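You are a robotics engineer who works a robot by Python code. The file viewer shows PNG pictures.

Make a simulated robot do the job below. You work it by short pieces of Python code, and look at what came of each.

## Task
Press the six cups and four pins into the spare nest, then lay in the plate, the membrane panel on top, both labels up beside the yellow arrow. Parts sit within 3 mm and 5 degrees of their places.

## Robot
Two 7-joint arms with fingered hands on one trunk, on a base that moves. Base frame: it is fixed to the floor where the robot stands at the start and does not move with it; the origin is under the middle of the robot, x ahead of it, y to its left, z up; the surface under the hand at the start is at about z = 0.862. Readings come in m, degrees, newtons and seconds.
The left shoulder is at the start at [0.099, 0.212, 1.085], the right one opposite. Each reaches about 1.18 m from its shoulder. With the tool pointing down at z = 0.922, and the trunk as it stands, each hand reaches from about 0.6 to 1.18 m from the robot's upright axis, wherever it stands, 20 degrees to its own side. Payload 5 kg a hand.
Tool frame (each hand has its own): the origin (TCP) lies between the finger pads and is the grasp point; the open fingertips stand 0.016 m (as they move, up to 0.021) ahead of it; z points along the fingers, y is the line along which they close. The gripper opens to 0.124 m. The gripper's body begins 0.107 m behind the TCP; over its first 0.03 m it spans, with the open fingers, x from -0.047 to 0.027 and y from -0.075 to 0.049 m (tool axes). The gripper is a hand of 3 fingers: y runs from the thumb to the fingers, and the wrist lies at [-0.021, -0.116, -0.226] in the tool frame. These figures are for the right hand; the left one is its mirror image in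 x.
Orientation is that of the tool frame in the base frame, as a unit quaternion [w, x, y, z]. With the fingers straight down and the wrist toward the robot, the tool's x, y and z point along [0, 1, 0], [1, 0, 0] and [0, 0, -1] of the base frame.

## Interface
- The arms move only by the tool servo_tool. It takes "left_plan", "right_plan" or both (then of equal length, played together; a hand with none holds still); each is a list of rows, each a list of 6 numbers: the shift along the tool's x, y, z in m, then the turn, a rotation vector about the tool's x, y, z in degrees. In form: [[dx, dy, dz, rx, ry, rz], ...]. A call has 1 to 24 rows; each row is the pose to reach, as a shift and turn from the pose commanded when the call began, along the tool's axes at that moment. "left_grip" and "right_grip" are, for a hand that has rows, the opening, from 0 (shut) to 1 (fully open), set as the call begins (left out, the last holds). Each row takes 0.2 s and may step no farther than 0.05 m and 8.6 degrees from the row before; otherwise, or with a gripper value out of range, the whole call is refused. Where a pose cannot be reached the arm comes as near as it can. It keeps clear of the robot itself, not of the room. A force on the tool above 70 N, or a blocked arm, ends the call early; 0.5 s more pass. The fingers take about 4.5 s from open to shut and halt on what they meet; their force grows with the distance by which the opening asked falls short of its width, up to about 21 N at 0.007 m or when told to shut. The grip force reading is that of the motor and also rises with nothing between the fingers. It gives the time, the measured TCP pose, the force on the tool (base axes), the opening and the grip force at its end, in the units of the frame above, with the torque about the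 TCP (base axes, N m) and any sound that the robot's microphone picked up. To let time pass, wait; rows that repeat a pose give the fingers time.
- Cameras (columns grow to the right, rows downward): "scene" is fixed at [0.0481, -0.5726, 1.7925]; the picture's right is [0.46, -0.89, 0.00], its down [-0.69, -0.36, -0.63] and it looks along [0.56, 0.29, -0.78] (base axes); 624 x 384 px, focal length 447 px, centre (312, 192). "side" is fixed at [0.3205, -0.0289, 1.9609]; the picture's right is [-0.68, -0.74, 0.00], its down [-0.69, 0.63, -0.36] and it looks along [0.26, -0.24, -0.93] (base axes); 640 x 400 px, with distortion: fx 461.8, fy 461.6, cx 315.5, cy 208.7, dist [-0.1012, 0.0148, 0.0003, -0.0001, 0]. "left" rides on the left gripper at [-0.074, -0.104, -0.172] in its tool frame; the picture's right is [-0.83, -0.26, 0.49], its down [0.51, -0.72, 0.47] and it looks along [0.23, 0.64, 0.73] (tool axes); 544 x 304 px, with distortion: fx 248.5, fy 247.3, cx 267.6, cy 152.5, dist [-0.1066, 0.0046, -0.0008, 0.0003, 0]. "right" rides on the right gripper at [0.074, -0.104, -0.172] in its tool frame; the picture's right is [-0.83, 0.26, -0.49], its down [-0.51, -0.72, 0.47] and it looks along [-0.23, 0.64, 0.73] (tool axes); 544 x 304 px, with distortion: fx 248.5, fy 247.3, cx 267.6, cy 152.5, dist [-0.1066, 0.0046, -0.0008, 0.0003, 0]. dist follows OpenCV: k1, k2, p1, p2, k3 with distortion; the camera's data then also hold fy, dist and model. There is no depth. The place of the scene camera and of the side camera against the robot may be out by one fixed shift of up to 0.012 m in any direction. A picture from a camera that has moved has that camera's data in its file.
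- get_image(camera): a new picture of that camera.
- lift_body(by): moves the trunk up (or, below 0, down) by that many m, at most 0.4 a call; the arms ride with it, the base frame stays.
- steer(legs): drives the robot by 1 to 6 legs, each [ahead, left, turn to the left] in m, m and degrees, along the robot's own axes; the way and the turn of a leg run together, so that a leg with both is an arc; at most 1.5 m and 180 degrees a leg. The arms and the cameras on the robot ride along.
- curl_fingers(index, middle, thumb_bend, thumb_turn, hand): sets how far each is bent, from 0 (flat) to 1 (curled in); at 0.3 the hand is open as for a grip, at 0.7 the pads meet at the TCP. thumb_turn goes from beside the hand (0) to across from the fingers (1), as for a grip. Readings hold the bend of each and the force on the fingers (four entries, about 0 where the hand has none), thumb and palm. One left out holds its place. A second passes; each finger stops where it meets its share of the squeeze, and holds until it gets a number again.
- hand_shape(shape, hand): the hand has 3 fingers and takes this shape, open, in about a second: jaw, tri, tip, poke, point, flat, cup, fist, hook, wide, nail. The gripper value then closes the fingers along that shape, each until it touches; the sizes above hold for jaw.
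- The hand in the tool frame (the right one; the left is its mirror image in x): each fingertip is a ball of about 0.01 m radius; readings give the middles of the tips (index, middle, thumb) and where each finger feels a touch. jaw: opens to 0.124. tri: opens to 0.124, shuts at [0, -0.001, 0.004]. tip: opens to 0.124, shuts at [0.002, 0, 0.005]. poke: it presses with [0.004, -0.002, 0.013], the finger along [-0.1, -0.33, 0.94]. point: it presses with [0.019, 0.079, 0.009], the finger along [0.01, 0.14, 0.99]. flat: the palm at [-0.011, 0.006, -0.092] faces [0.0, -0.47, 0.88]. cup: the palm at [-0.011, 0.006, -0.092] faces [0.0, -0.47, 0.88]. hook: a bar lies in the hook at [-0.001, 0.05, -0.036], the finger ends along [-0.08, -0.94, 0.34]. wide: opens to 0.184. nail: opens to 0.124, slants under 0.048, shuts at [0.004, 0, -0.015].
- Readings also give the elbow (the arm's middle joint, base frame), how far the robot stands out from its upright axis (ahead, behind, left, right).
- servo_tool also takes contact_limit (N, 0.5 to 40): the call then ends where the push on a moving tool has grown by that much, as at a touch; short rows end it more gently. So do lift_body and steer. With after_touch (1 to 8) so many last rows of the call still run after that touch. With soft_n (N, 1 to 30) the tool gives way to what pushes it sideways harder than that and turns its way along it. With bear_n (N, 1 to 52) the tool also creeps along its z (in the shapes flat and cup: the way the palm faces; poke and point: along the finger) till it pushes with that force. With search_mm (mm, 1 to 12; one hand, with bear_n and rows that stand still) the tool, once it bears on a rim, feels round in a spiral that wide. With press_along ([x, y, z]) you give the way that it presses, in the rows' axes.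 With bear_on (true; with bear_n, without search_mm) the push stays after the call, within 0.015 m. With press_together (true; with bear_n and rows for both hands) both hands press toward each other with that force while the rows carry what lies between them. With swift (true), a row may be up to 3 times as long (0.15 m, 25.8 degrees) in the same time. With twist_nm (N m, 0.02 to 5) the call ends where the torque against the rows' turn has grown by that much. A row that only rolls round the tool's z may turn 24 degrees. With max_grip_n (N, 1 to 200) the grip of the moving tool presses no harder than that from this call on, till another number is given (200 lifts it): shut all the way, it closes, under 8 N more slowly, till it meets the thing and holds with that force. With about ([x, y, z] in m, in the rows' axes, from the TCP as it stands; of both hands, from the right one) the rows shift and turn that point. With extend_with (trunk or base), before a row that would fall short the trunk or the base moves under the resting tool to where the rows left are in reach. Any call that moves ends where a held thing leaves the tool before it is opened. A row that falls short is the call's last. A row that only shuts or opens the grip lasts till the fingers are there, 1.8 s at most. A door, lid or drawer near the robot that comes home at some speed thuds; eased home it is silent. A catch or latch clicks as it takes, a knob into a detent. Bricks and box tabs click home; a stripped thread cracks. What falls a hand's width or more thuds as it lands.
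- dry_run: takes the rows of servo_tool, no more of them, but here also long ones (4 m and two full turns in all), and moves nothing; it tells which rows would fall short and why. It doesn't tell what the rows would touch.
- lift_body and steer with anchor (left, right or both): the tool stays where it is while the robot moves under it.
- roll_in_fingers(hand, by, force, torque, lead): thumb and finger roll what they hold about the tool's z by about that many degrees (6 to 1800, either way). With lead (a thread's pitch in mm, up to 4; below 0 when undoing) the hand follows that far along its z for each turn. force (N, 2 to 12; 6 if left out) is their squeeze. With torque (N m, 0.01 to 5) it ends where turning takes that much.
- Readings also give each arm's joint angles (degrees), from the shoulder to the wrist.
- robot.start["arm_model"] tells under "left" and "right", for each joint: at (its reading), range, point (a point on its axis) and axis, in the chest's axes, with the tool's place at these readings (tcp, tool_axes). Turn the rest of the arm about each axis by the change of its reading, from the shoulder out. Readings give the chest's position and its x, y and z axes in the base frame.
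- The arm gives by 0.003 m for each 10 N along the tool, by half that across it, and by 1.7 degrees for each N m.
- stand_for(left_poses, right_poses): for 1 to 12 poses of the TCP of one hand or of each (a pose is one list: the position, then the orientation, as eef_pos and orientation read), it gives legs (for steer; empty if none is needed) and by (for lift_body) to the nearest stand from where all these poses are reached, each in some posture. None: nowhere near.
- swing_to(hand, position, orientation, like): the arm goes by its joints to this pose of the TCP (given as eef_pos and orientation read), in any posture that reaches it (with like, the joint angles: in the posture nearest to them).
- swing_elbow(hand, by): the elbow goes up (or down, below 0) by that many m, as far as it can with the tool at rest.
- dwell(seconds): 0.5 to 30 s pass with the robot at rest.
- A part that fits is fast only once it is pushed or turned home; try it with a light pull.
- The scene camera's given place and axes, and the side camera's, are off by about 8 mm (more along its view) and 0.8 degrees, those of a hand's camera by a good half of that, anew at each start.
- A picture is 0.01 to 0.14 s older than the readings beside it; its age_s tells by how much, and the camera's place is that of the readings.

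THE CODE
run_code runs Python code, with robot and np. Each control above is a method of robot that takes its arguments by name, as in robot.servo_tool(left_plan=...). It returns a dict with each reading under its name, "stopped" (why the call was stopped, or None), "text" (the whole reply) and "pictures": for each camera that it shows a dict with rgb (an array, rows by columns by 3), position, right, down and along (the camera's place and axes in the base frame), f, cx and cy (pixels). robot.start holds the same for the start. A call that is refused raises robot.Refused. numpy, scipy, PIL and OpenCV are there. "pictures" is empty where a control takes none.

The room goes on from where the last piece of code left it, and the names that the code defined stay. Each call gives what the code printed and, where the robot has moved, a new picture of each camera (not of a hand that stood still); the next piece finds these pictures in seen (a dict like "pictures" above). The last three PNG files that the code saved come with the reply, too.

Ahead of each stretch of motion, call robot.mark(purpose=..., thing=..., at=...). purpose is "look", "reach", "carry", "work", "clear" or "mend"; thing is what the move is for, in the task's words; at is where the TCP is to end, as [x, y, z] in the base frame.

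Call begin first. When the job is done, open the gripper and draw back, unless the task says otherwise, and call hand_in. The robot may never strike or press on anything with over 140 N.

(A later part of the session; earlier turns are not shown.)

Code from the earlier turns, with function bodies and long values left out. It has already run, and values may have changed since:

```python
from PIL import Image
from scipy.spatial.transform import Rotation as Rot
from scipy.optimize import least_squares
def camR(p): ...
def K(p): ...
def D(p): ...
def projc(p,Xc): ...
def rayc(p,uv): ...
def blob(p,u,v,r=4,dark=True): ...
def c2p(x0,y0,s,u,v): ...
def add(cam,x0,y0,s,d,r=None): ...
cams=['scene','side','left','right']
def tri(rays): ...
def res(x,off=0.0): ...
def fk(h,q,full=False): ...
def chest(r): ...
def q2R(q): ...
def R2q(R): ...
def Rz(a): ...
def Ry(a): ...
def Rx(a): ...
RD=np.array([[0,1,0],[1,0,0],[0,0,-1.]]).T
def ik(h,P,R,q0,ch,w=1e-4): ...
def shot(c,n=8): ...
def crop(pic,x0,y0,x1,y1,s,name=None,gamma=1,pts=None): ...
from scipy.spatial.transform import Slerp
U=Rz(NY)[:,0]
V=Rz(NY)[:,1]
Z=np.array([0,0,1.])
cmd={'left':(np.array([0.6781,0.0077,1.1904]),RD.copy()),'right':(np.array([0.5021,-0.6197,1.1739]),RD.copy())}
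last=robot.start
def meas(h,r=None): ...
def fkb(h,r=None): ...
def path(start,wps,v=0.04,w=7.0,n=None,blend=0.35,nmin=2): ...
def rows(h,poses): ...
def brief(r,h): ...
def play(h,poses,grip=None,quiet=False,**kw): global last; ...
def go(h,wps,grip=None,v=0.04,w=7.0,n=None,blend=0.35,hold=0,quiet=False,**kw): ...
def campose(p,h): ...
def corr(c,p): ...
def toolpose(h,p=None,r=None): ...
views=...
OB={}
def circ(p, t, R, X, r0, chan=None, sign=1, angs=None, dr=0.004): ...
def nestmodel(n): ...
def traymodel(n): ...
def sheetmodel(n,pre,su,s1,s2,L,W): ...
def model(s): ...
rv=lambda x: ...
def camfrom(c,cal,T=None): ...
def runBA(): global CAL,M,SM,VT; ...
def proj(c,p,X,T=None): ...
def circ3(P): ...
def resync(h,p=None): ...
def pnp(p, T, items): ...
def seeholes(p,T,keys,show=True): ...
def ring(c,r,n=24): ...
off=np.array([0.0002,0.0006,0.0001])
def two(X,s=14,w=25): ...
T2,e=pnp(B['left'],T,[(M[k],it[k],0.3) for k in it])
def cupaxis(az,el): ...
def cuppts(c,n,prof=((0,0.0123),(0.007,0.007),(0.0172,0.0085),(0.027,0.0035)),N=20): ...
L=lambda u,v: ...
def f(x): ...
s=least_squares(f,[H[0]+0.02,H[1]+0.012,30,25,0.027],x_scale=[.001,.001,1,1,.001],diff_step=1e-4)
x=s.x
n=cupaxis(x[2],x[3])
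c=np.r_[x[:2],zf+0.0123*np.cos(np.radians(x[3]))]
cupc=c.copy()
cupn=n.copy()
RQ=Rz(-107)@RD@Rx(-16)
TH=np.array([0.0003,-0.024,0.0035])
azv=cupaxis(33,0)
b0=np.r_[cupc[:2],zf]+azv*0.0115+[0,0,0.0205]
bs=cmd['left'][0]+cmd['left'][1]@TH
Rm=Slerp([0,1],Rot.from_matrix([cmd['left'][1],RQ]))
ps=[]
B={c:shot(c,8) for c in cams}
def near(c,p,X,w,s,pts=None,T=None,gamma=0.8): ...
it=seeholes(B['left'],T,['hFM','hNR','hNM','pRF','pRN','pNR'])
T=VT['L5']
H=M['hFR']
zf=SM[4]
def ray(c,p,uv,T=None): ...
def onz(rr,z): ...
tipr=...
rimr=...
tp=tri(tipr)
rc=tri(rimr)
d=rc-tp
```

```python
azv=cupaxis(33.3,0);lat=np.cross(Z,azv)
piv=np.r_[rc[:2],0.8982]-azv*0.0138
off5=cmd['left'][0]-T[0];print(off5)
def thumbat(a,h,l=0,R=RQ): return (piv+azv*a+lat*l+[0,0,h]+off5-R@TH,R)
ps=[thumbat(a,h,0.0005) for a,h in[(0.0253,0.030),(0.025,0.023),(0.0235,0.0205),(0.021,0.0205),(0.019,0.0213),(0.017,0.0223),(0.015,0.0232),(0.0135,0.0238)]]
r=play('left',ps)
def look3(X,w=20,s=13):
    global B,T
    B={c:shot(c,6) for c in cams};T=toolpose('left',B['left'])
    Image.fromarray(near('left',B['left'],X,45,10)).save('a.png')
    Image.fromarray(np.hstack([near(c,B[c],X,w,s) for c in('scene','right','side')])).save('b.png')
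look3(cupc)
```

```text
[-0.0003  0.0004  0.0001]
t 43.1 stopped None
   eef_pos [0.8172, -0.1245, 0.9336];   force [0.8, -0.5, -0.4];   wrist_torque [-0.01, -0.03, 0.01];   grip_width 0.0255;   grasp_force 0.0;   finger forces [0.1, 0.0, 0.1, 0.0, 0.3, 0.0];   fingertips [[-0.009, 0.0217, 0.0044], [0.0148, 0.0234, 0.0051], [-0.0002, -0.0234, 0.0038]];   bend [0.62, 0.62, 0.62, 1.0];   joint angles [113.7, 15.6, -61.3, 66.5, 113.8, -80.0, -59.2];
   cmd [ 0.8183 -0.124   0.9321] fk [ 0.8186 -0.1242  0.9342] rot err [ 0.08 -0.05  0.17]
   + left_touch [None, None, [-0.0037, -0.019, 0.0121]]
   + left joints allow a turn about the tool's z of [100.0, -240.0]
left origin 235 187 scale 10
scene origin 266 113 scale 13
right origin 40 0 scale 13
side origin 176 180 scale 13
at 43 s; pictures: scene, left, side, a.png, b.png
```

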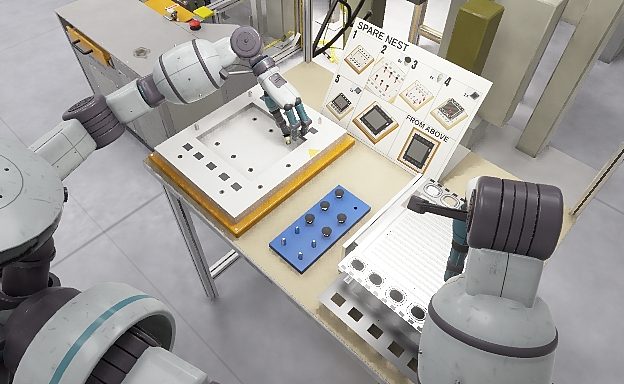

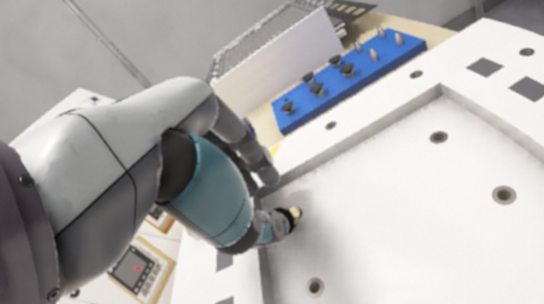

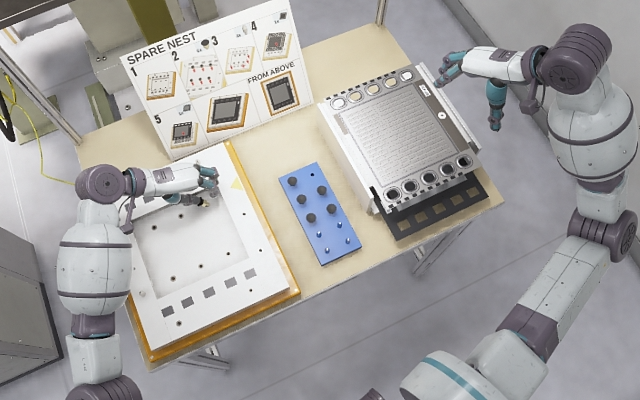

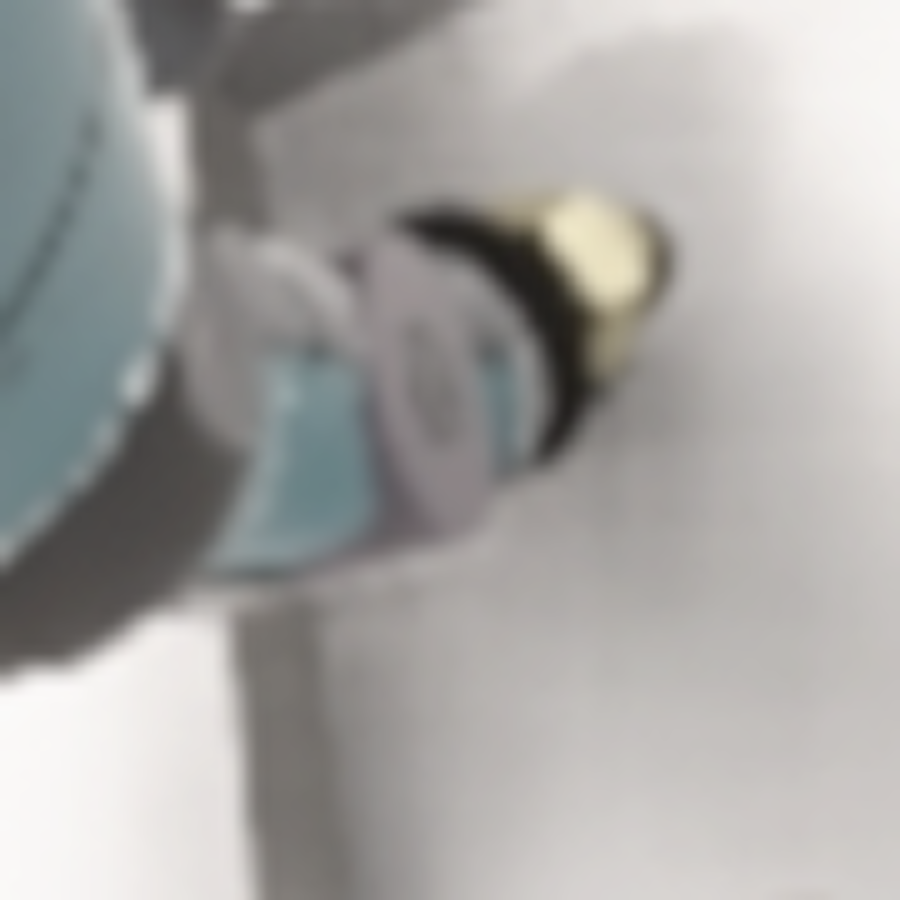

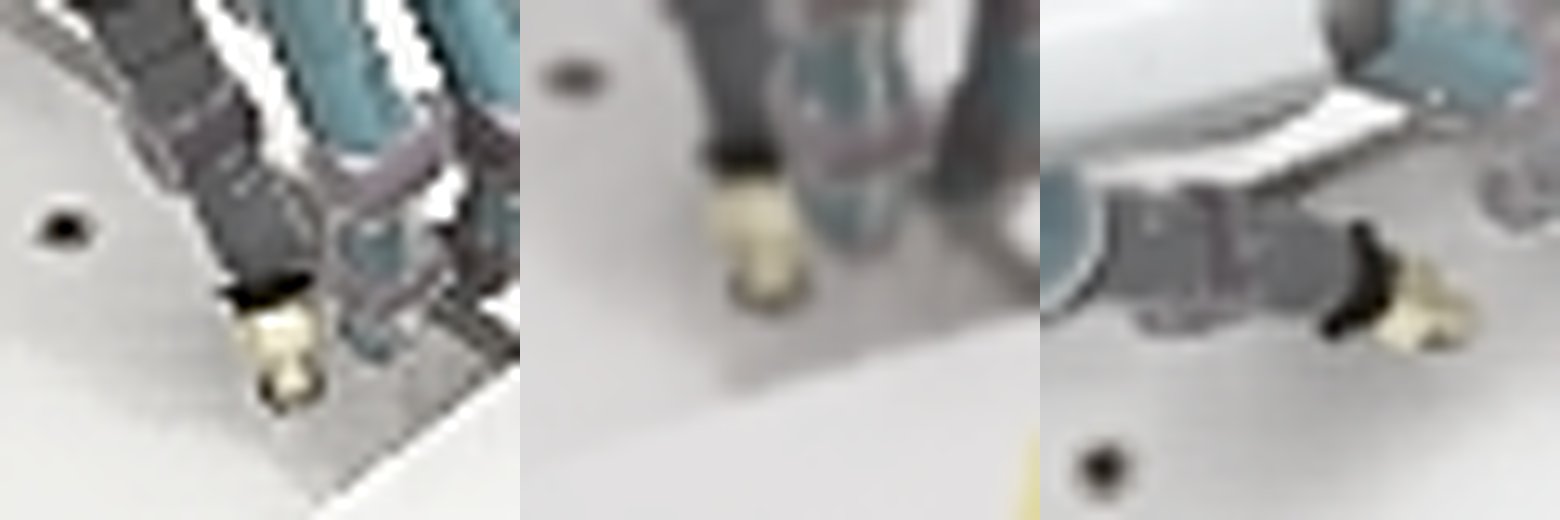

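```python
H0=np.r_[H[:2],0.8982]
FR=np.c_[azv,lat,Z]
def state():
    T=toolpose('left',B['left'])
    print('ball',(T[0]+T[1]@TH-H0)@FR,'cmdball',(cmd['left'][0]+cmd['left'][1]@TH-H0)@FR)
    if 'left_touch' in last and last['left_touch'][2]: print('touch',(T[0]+T[1]@np.array(last['left_touch'][2])-H0)@FR)
state()
rc2=tri([ray('scene',B['scene'],c2p(266,113,13,267,283)),ray('side',B['side'],c2p(176,180,13,301,279)),ray('left',B['left'],c2p(235,187,10,475,340),T)]);print((rc2-H)@FR)
tp2=tri([ray('scene',B['scene'],c2p(266,113,13,293,384)),ray('side',B['side'],c2p(176,180,13,412,322)),ray('right',B['right'],c2p(40,0,13,250,278),VT['R0'])]);print((tp2-H)@FR)
```

```text
ball [0.0233 0.0035 0.0252] cmdball [0.0229 0.0035 0.0239]
touch [0.0152 0.002  0.0183]
[0.0155 0.0026 0.0163]
[-0.0022 -0.0001  0.0031]
at 43 s; pictures: none, as the robot has not moved
```

```python
def arc(el,rad):
    e=np.interp(el,[39,90],[0.0046,-0.0022]);c,s=np.cos(np.radians(el)),np.sin(np.radians(el))
    b=np.array([rad*c-e*s+0.0042,np.interp(el,[39,90],[0.0035,0.001]),rad*s+e*c+0.0038])
    return (H0+FR@b+off5*[1,1,0]+[0,0,-0.0005]-RQ@TH,RQ)
r=play('left',[arc(e,0.028) for e in(44,50,56,62,68)])
look3(H+[0,0,0.015]);state()
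```

```text
t 44.7 stopped None
   eef_pos [0.8115, -0.1286, 0.9405];   force [2.0, 3.7, 2.7];   wrist_torque [0.17, -0.08, -0.06];   grip_width 0.0265;   grasp_force 0.0;   finger forces [0.0, 0.0, 0.0, 0.0, 5.3, 0.0];   fingertips [[-0.009, 0.0217, 0.0044], [0.0148, 0.0234, 0.0051], [0.0006, -0.0265, 0.0039]];   bend [0.62, 0.62, 0.61, 1.0];   joint angles [113.9, 15.5, -61.2, 67.7, 113.5, -79.8, -57.9];
   cmd [ 0.8114 -0.1297  0.9377] fk [ 0.8107 -0.1291  0.9404] rot err [ 0.06 -0.18  0.08]
   + left_touch [None, None, [-0.0035, -0.0304, 0.0165]]
   + left joints allow a turn about the tool's z of [100.0, -240.0]
left origin 243 172 scale 10
scene origin 267 118 scale 13
right origin 38 0 scale 13
side origin 185 181 scale 13
ball [0.0148 0.003  0.0322] cmdball [0.0139 0.0026 0.0295]
touch [0.0144 0.0076 0.018 ]
at 45 s; pictures: scene, left, side, a.png, b.png
```

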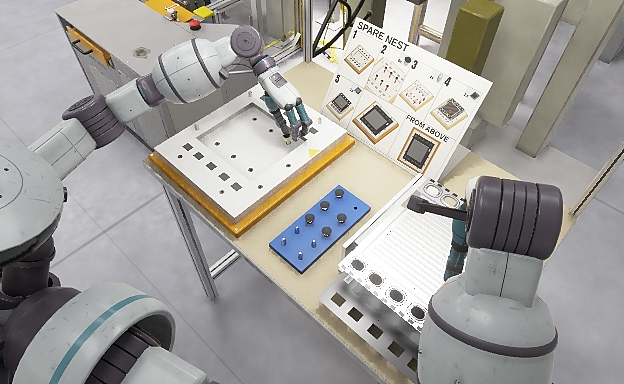

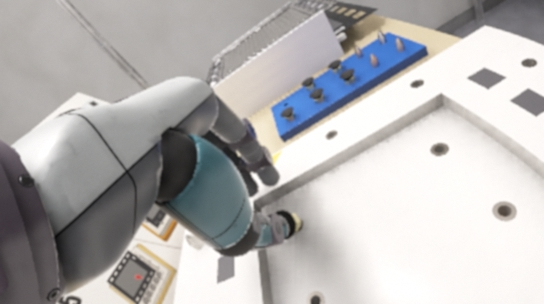

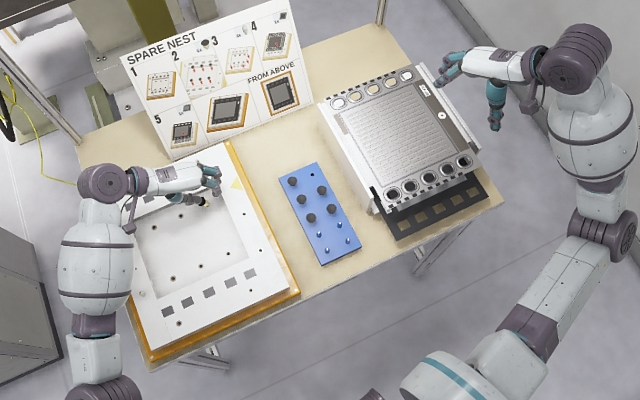

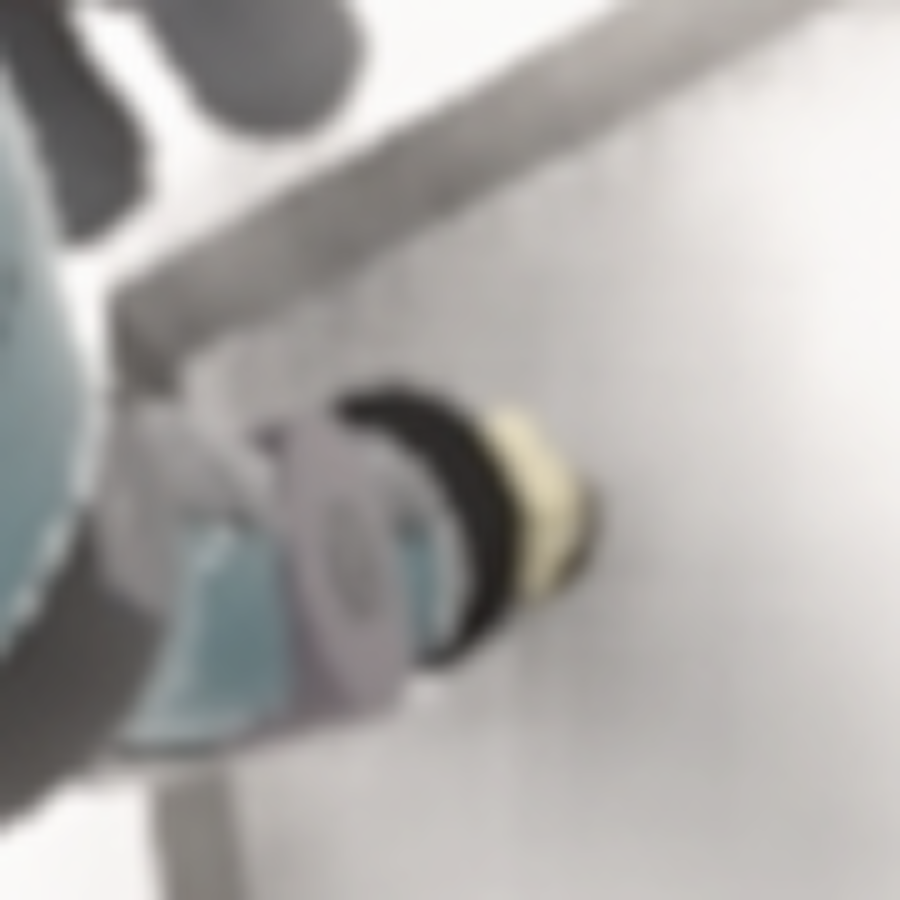

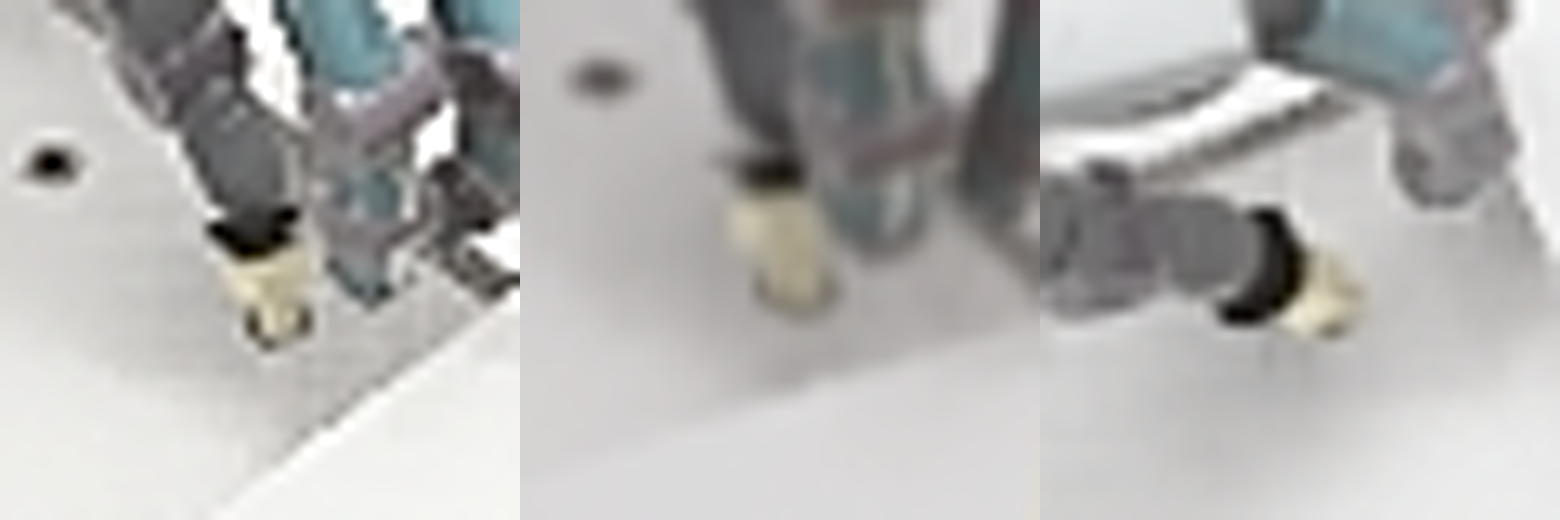

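```python
pA=cmd['left'][0].copy();c0=np.array([14.4,7.6,18.0])
r=play('left',[(pA+FR@(np.array(c)-c0)/1000,RQ) for c in[(12.5,6.9,19.6),(10.5,6.1,21.0),(8.5,5.2,22.0),(6.5,4.4,22.7)]])
look3(H+[0,0,0.015]);state()
```

```text
t 46.0 stopped None
   eef_pos [0.8045, -0.1374, 0.9461];   force [0.9, 2.1, 7.0];   wrist_torque [0.15, -0.04, -0.02];   grip_width 0.0247;   grasp_force 0.1;   finger forces [0.0, 0.1, 0.0, 0.0, 7.4, 0.1];   fingertips [[-0.009, 0.0217, 0.0044], [0.0148, 0.0234, 0.0051], [0.0, -0.0205, 0.0027]];   bend [0.62, 0.62, 0.62, 1.0];   joint angles [114.6, 15.4, -62.1, 68.4, 114.3, -78.9, -56.9];
   cmd [ 0.8065 -0.1367  0.9424] fk [ 0.8055 -0.1384  0.9465] rot err [ 0.19 -0.07  0.17]
   + left_touch [None, None, [-0.0055, -0.0221, 0.0156]]
   + left joints allow a turn about the tool's z of [100.0, -250.0]
left origin 245 186 scale 10
scene origin 267 118 scale 13
right origin 38 0 scale 13
side origin 185 181 scale 13
ball [ 0.0046 -0.0011  0.0378] cmdball [ 0.006  -0.0006  0.0342]
touch [-0.0031  0.      0.0267]
at 46 s; pictures: scene, left, side, a.png, b.png
```

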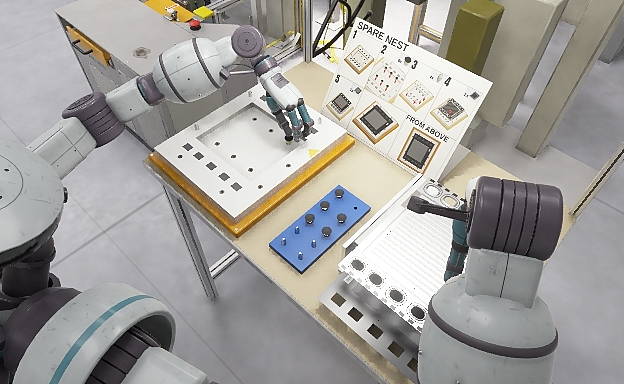

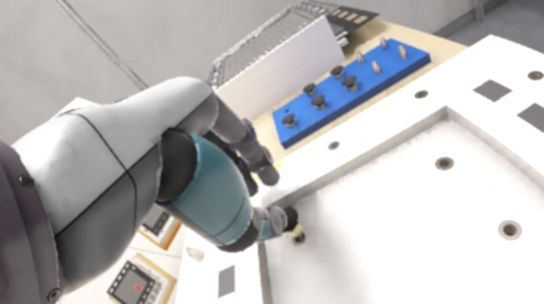

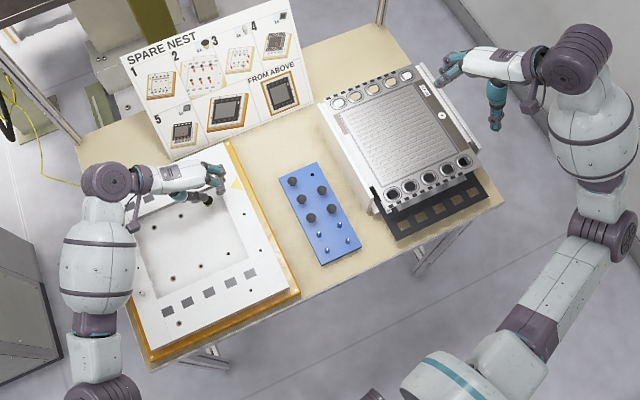

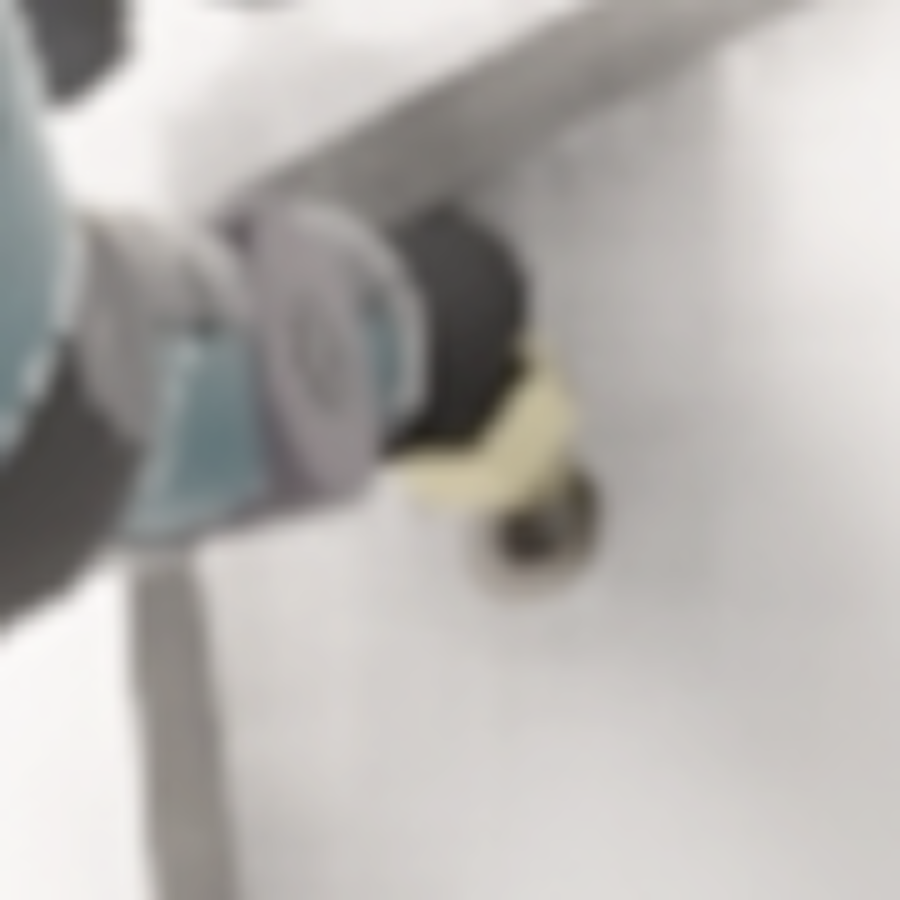

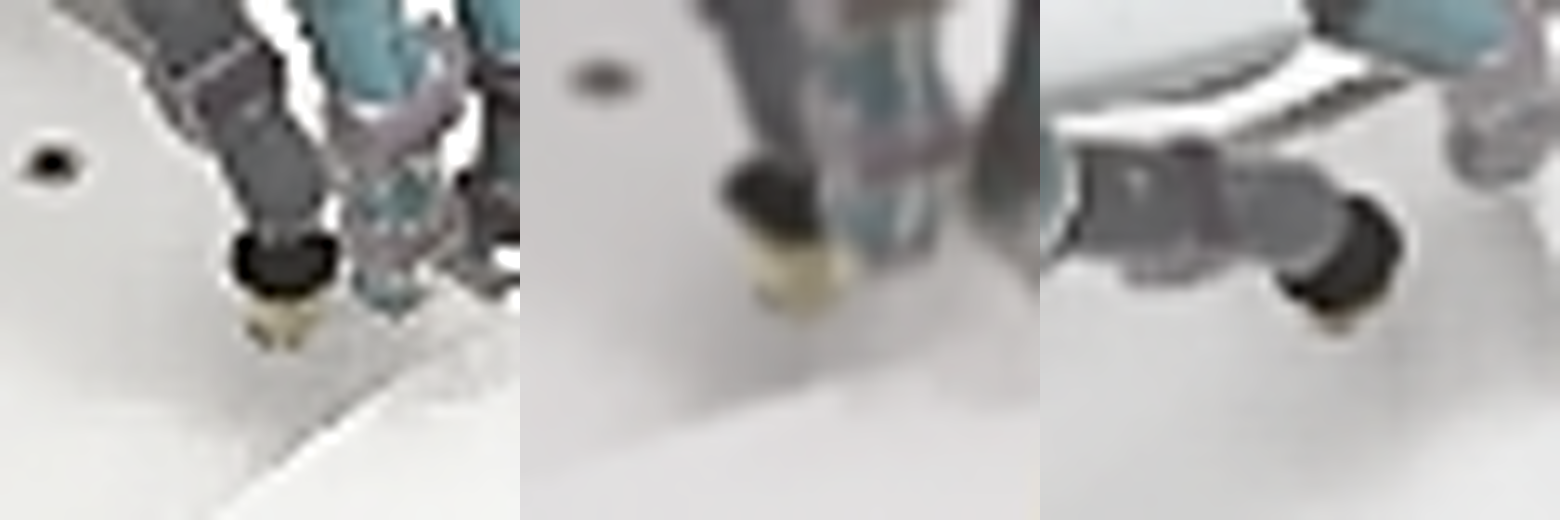

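```python
it=seeholes(B['left'],T,['hNR','hNM','pRN','pNR'],False)
T2,e=pnp(B['left'],T,[(M[k],it[k],0.3) for k in it]);print(T[0],T2[0],e)
rr=[ray('scene',B['scene'],c2p(267,118,13,285,258)),ray('side',B['side'],c2p(185,181,13,303,254)),ray('left',B['left'],c2p(245,186,10,420,332),T2)]
rc2=tri(rr);print((rc2-H)@FR)
for q in rr:print((onz(q,H[2]+0.0255)-H)@FR)
print('tip edge',(onz(ray('left',B['left'],c2p(245,186,10,565,520),T2),H[2])-H)@FR)
print('hole',(onz(ray('left',B['left'],c2p(245,186,10,538,532),T2),H[2])-H)@FR)
pts=np.vstack([cuppts(H+[0,0,0.0255],Z,((0,0.0123),(0.0165,0.0088),(0.0255,0.003))),ring(H,0.007)])
Image.fromarray(np.hstack([near('left',B['left'],H+[0,0,0.012],28,14,pts,T2,1),near('left',B['left'],H+[0,0,0.012],28,14,None,T2,1)])).save('a.png')
Image.fromarray(np.hstack([near(c,B[c],H+[0,0,0.012],12,22,pts) for c in('scene','right','side')])).save('b.png')
```

```text
[ 0.8056 -0.138   0.9459] [ 0.8062 -0.1365  0.946 ] [-0.1894 -0.0843  0.9097  2.2119  0.2277 -0.2542 -4.1784 -0.4379]
[-0.0069 -0.0024  0.0241]
[-0.0071 -0.0022  0.0255]
[-0.0084 -0.0023  0.0255]
[-0.0058 -0.0005  0.0255]
tip edge [-0.001   0.0028  0.    ]
hole [0.0008 0.0005 0.    ]
left origin 263 203 scale 14
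left origin 263 203 scale 14
scene origin 275 127 scale 22
right origin 46 5 scale 22
side origin 193 190 scale 22
at 46 s; pictures: a.png, b.png
```

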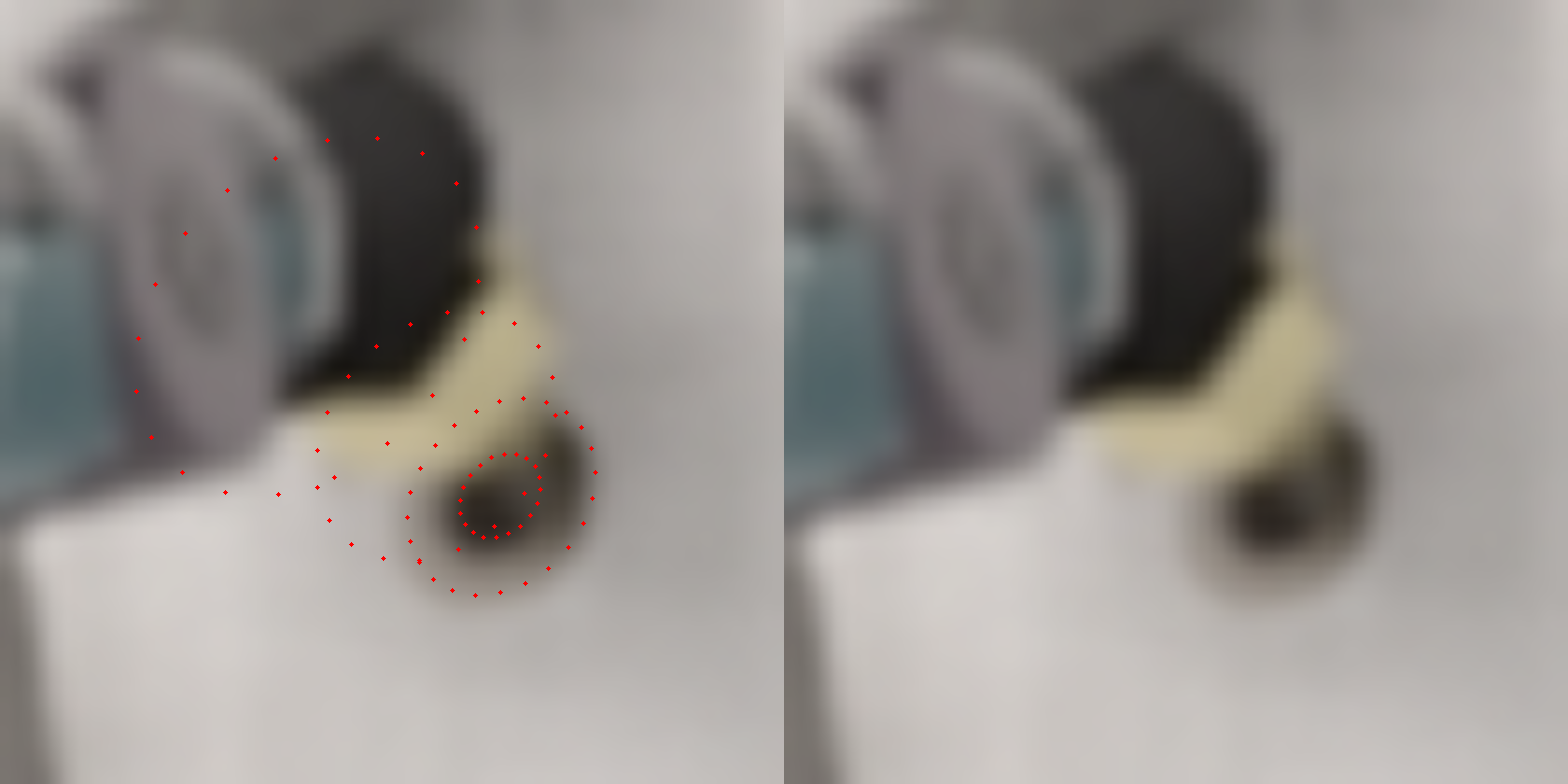

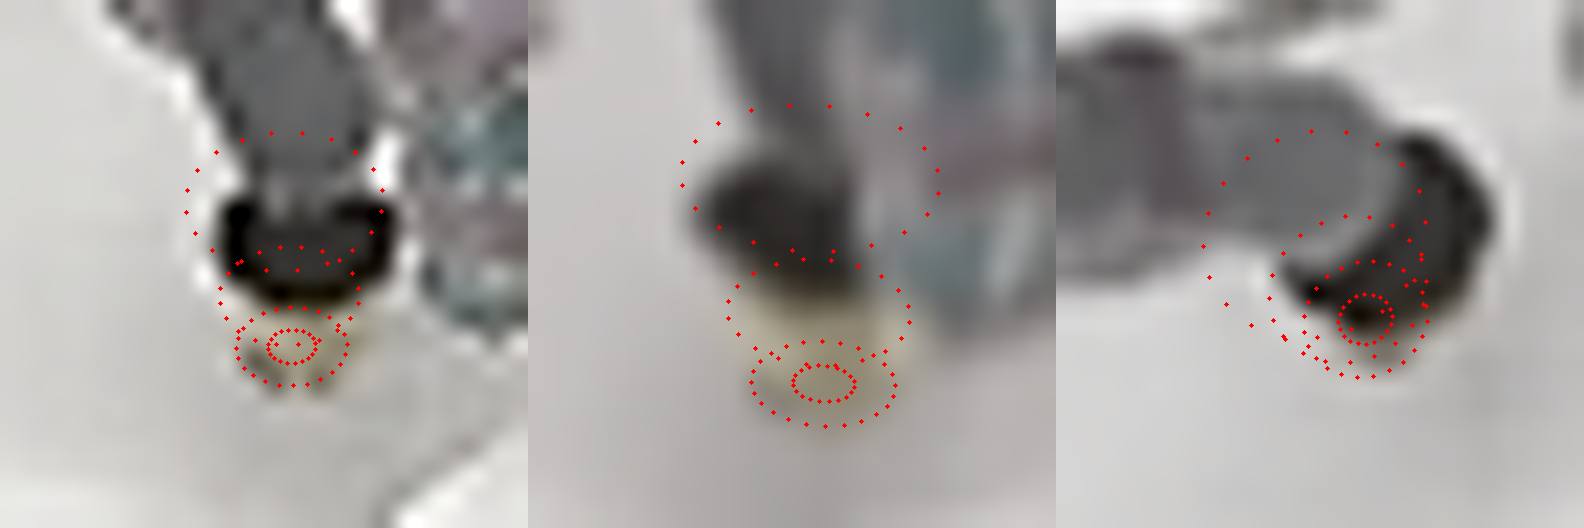

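```python
pA=cmd['left'][0].copy()
r=play('left',[(pA+FR@np.array(c)/1000,RQ) for c in[(1.5,0.5,0),(3,1.0,0),(4.3,1.5,-0.3),(5.3,1.9,-1.0)]])
look3(H+[0,0,0.015]);state()
```

```text
t 47.2 stopped None
   eef_pos [0.8088, -0.1319, 0.9433];   force [0.5, 1.8, 3.0];   wrist_torque [0.1, -0.02, -0.02];   grip_width 0.0258;   grasp_force 0.1;   finger forces [0.1, 0.0, 0.0, 0.0, 3.4, 0.1];   fingertips [[-0.009, 0.0217, 0.0044], [0.0148, 0.0234, 0.0051], [0.0005, -0.0253, 0.0038]];   bend [0.62, 0.62, 0.61, 1.0];   joint angles [114.5, 15.6, -61.9, 68.0, 114.2, -79.3, -57.5];
   cmd [ 0.8099 -0.1322  0.9414] fk [ 0.8095 -0.1328  0.9444] rot err [ 0.19 -0.07  0.17]
   + left_touch [None, None, [-0.005, -0.0303, 0.0162]]
   + left joints allow a turn about the tool's z of [100.0, -240.0]
left origin 244 178 scale 10
scene origin 267 118 scale 13
right origin 38 0 scale 13
side origin 185 181 scale 13
ball [0.0108 0.0017 0.0357] cmdball [0.0113 0.0013 0.0332]
touch [0.0094 0.0075 0.0218]
at 48 s; pictures: scene, left, side, a.png, b.png
```

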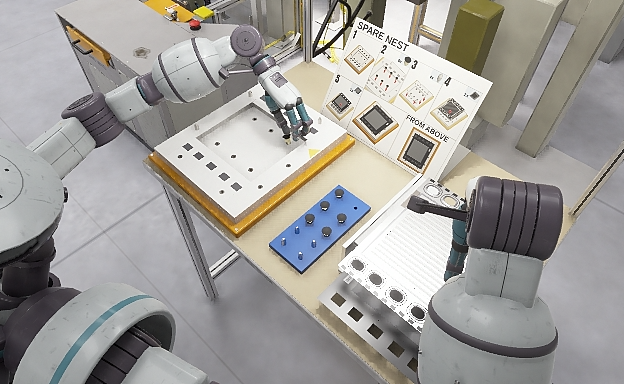

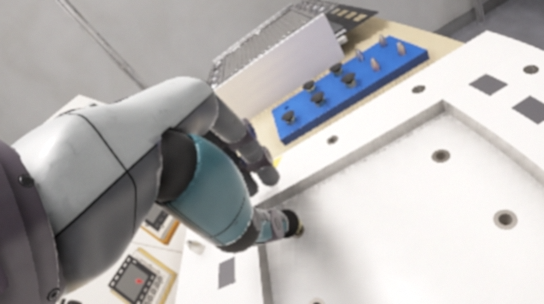

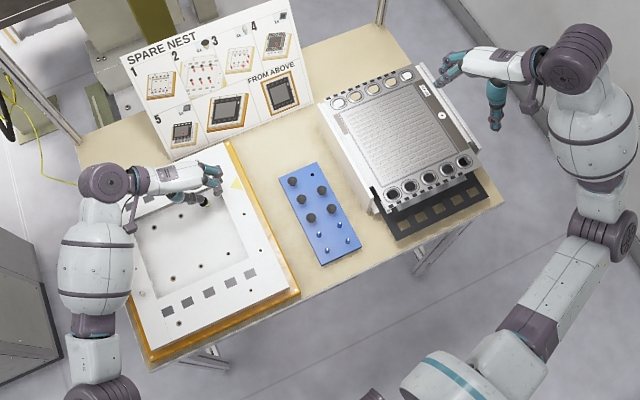

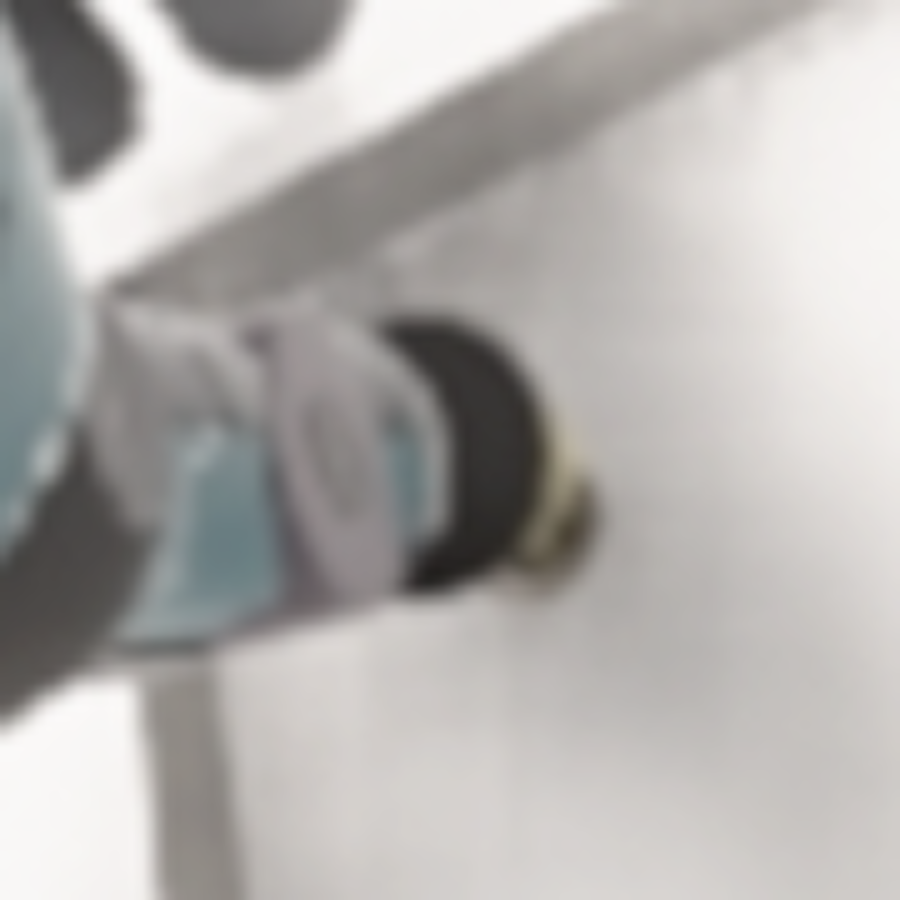

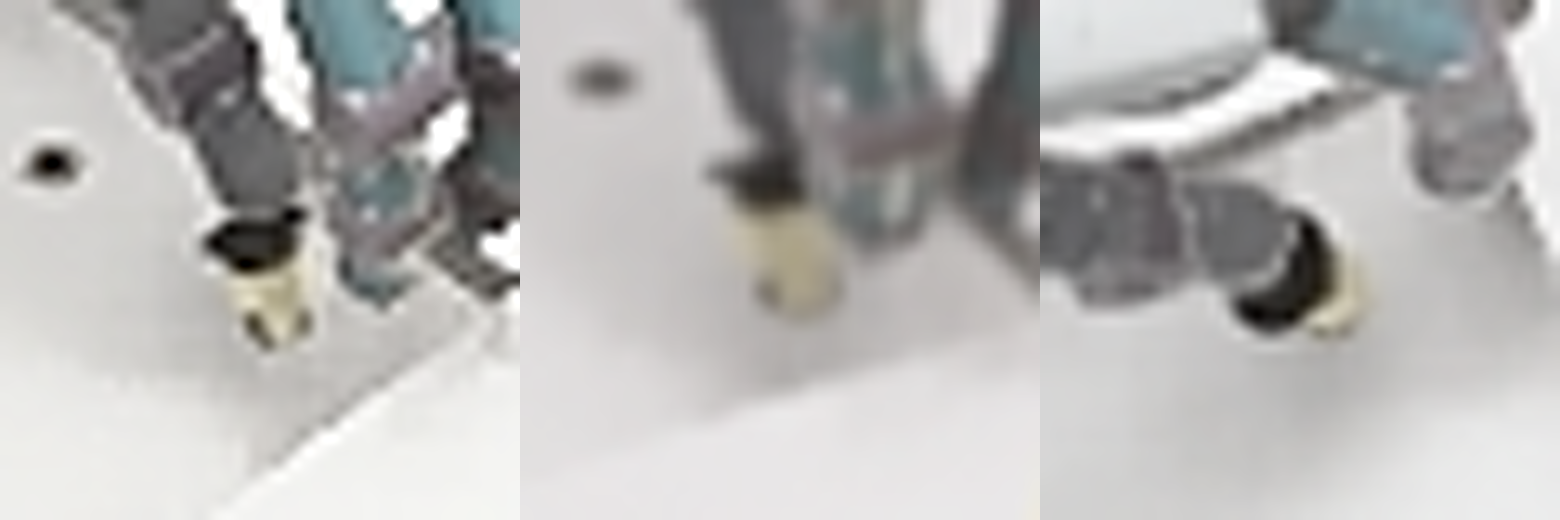

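```python
rr=[ray('scene',B['scene'],c2p(267,118,13,254,230)),ray('side',B['side'],c2p(185,181,13,240,272))]
for q in rr:print((onz(q,H[2]+0.0235)-H)@FR)
pA=cmd['left'][0].copy()
r=play('left',[(pA+FR@np.array(c)/1000,RQ) for c in[(-0.6,-0.6,0.1),(-1.2,-1.2,0.2),(-1.8,-1.8,0.3),(-2.2,-2.2,0.3)]])
look3(H+[0,0,0.015]);state()
def chk(hh=0.0245):
    pts=np.vstack([ring(H+[0,0,hh],0.0123),ring(H,0.007)])
    Image.fromarray(near('left',B['left'],H+[0,0,0.012],28,14,pts,T,1)).save('a.png')
    Image.fromarray(np.hstack([near(c,B[c],H+[0,0,0.012],12,22,pts) for c in('scene','right','side')])).save('b.png')
chk()
```

```text
[0.0041 0.0035 0.0235]
[0.0026 0.0033 0.0235]
t 48.9 stopped None
   eef_pos [0.8082, -0.1336, 0.946];   force [1.3, 3.3, 4.6];   wrist_torque [0.16, -0.04, -0.01];   grip_width 0.0253;   grasp_force 0.1;   finger forces [0.1, 0.0, 0.0, 0.1, 6.0, 0.0];   fingertips [[-0.009, 0.0217, 0.0044], [0.0148, 0.0234, 0.0051], [0.0011, -0.0252, 0.0042]];   bend [0.62, 0.62, 0.62, 1.0];   joint angles [114.6, 15.4, -61.9, 67.9, 114.0, -79.3, -57.3];
   cmd [ 0.8093 -0.1352  0.9417] fk [ 0.8094 -0.1346  0.9455] rot err [ 0.19 -0.07  0.17]
   + left_touch [None, None, [-0.0038, -0.0287, 0.0164]]
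   + left joints allow a turn about the tool's z of [100.0, -240.0]
left origin 245 181 scale 10
scene origin 267 118 scale 13
right origin 38 0 scale 13
side origin 185 181 scale 13
ball [0.0093 0.0002 0.0368] cmdball [ 0.0091 -0.0009  0.0335]
touch [0.0075 0.004  0.0231]
left origin 264 199 scale 14
scene origin 275 127 scale 22
right origin 46 5 scale 22
side origin 193 190 scale 22
at 49 s; pictures: scene, left, side, a.png, b.png
```

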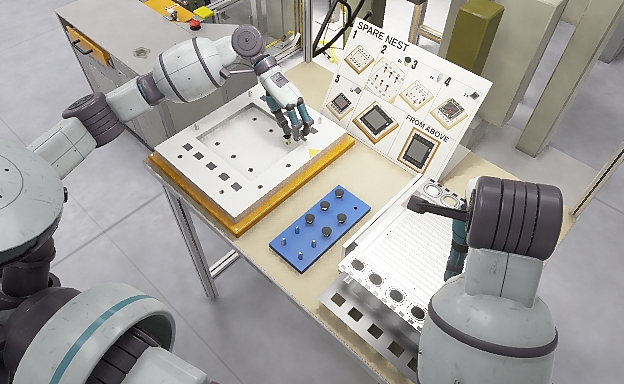

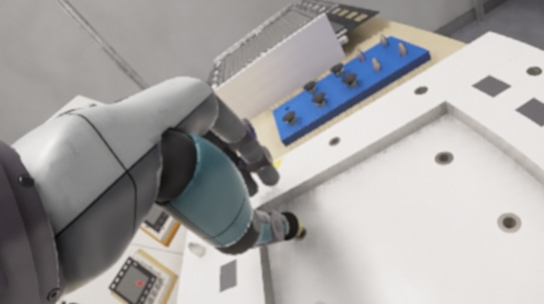

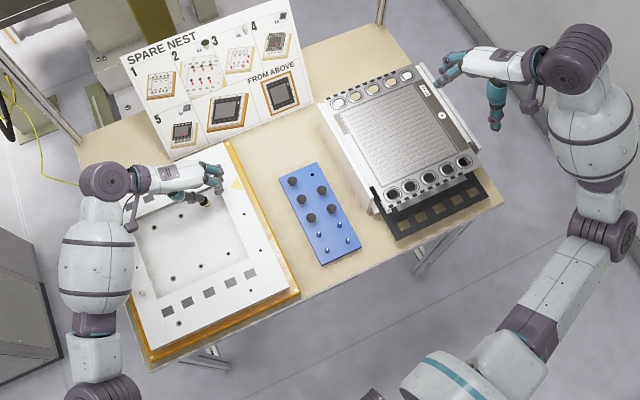

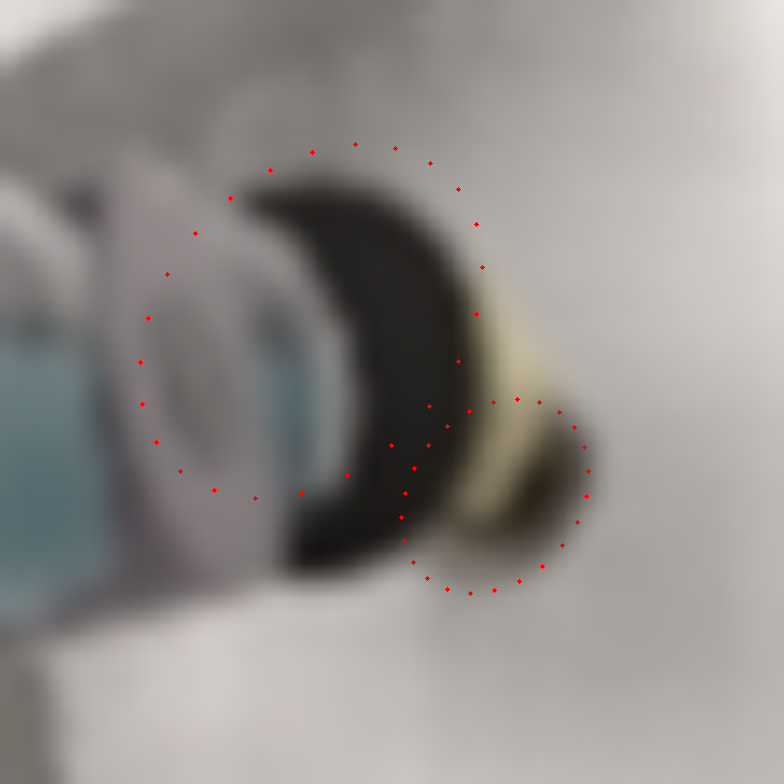

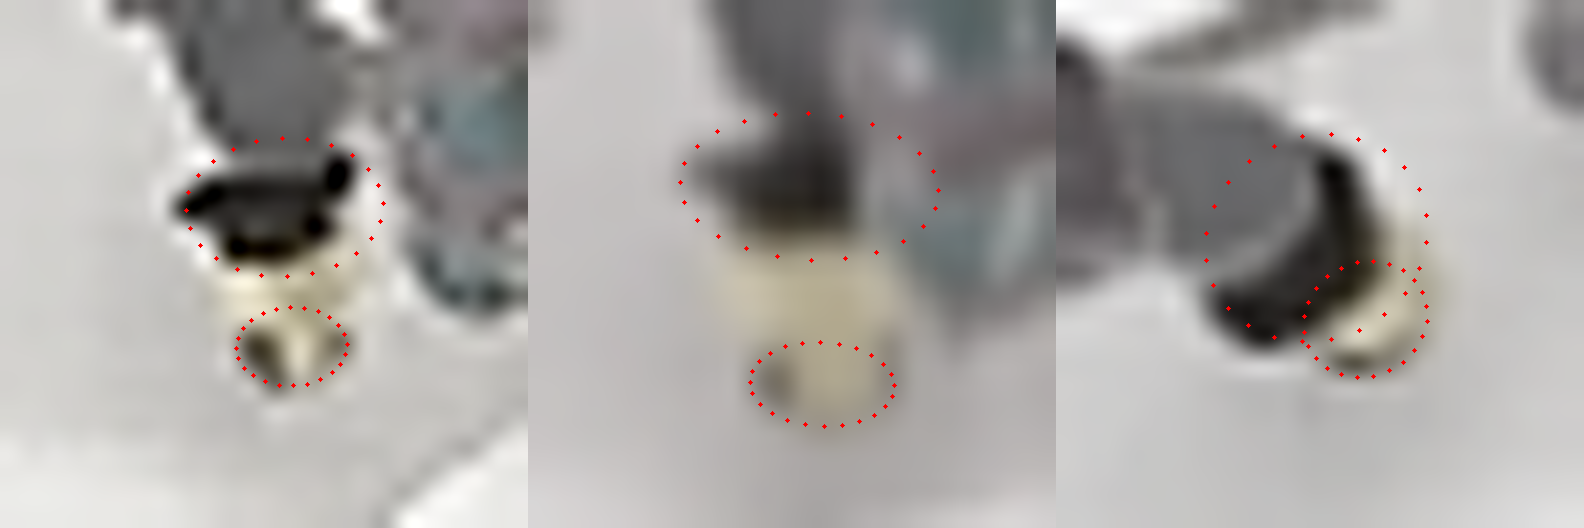

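```python
p5=views['L5']['p']
ims=[near('left',p5,M[k],14,14,np.vstack([ring(M[k],0.007),M[k]]),VT['L5'],1.2) for k in['hFM','hNR','hNM','pRN']]
ims2=[near('left',views['L4']['p'],M[k],14,14,np.vstack([ring(M[k],0.007),M[k]]),VT['L4'],1.2) for k in['hFM','hNR','pRF','pRN']]
Image.fromarray(np.vstack([np.hstack(ims),np.hstack(ims2)])).save('a.png')
B={c:shot(c,20) for c in cams}
Image.fromarray(np.vstack([np.hstack([near(c,B[c],H+[0,0,0.008],9,36,None,None,1) for c in('scene','right')]),np.hstack([near('side',B['side'],H+[0,0,0.008],9,36,None,None,1),near('left',B['left'],H+[0,0,0.004],18,18,None,T,0.8)])])).save('b.png')
```

```text
left origin 316 263 scale 14
left origin 431 120 scale 14
left origin 494 174 scale 14
left origin 408 60 scale 14
left origin 253 272 scale 14
left origin 433 201 scale 14
left origin 338 117 scale 14
left origin 465 103 scale 14
scene origin 278 131 scale 36
right origin 49 10 scale 36
side origin 196 193 scale 36
left origin 278 213 scale 18
at 49 s; pictures: a.png, b.png
```

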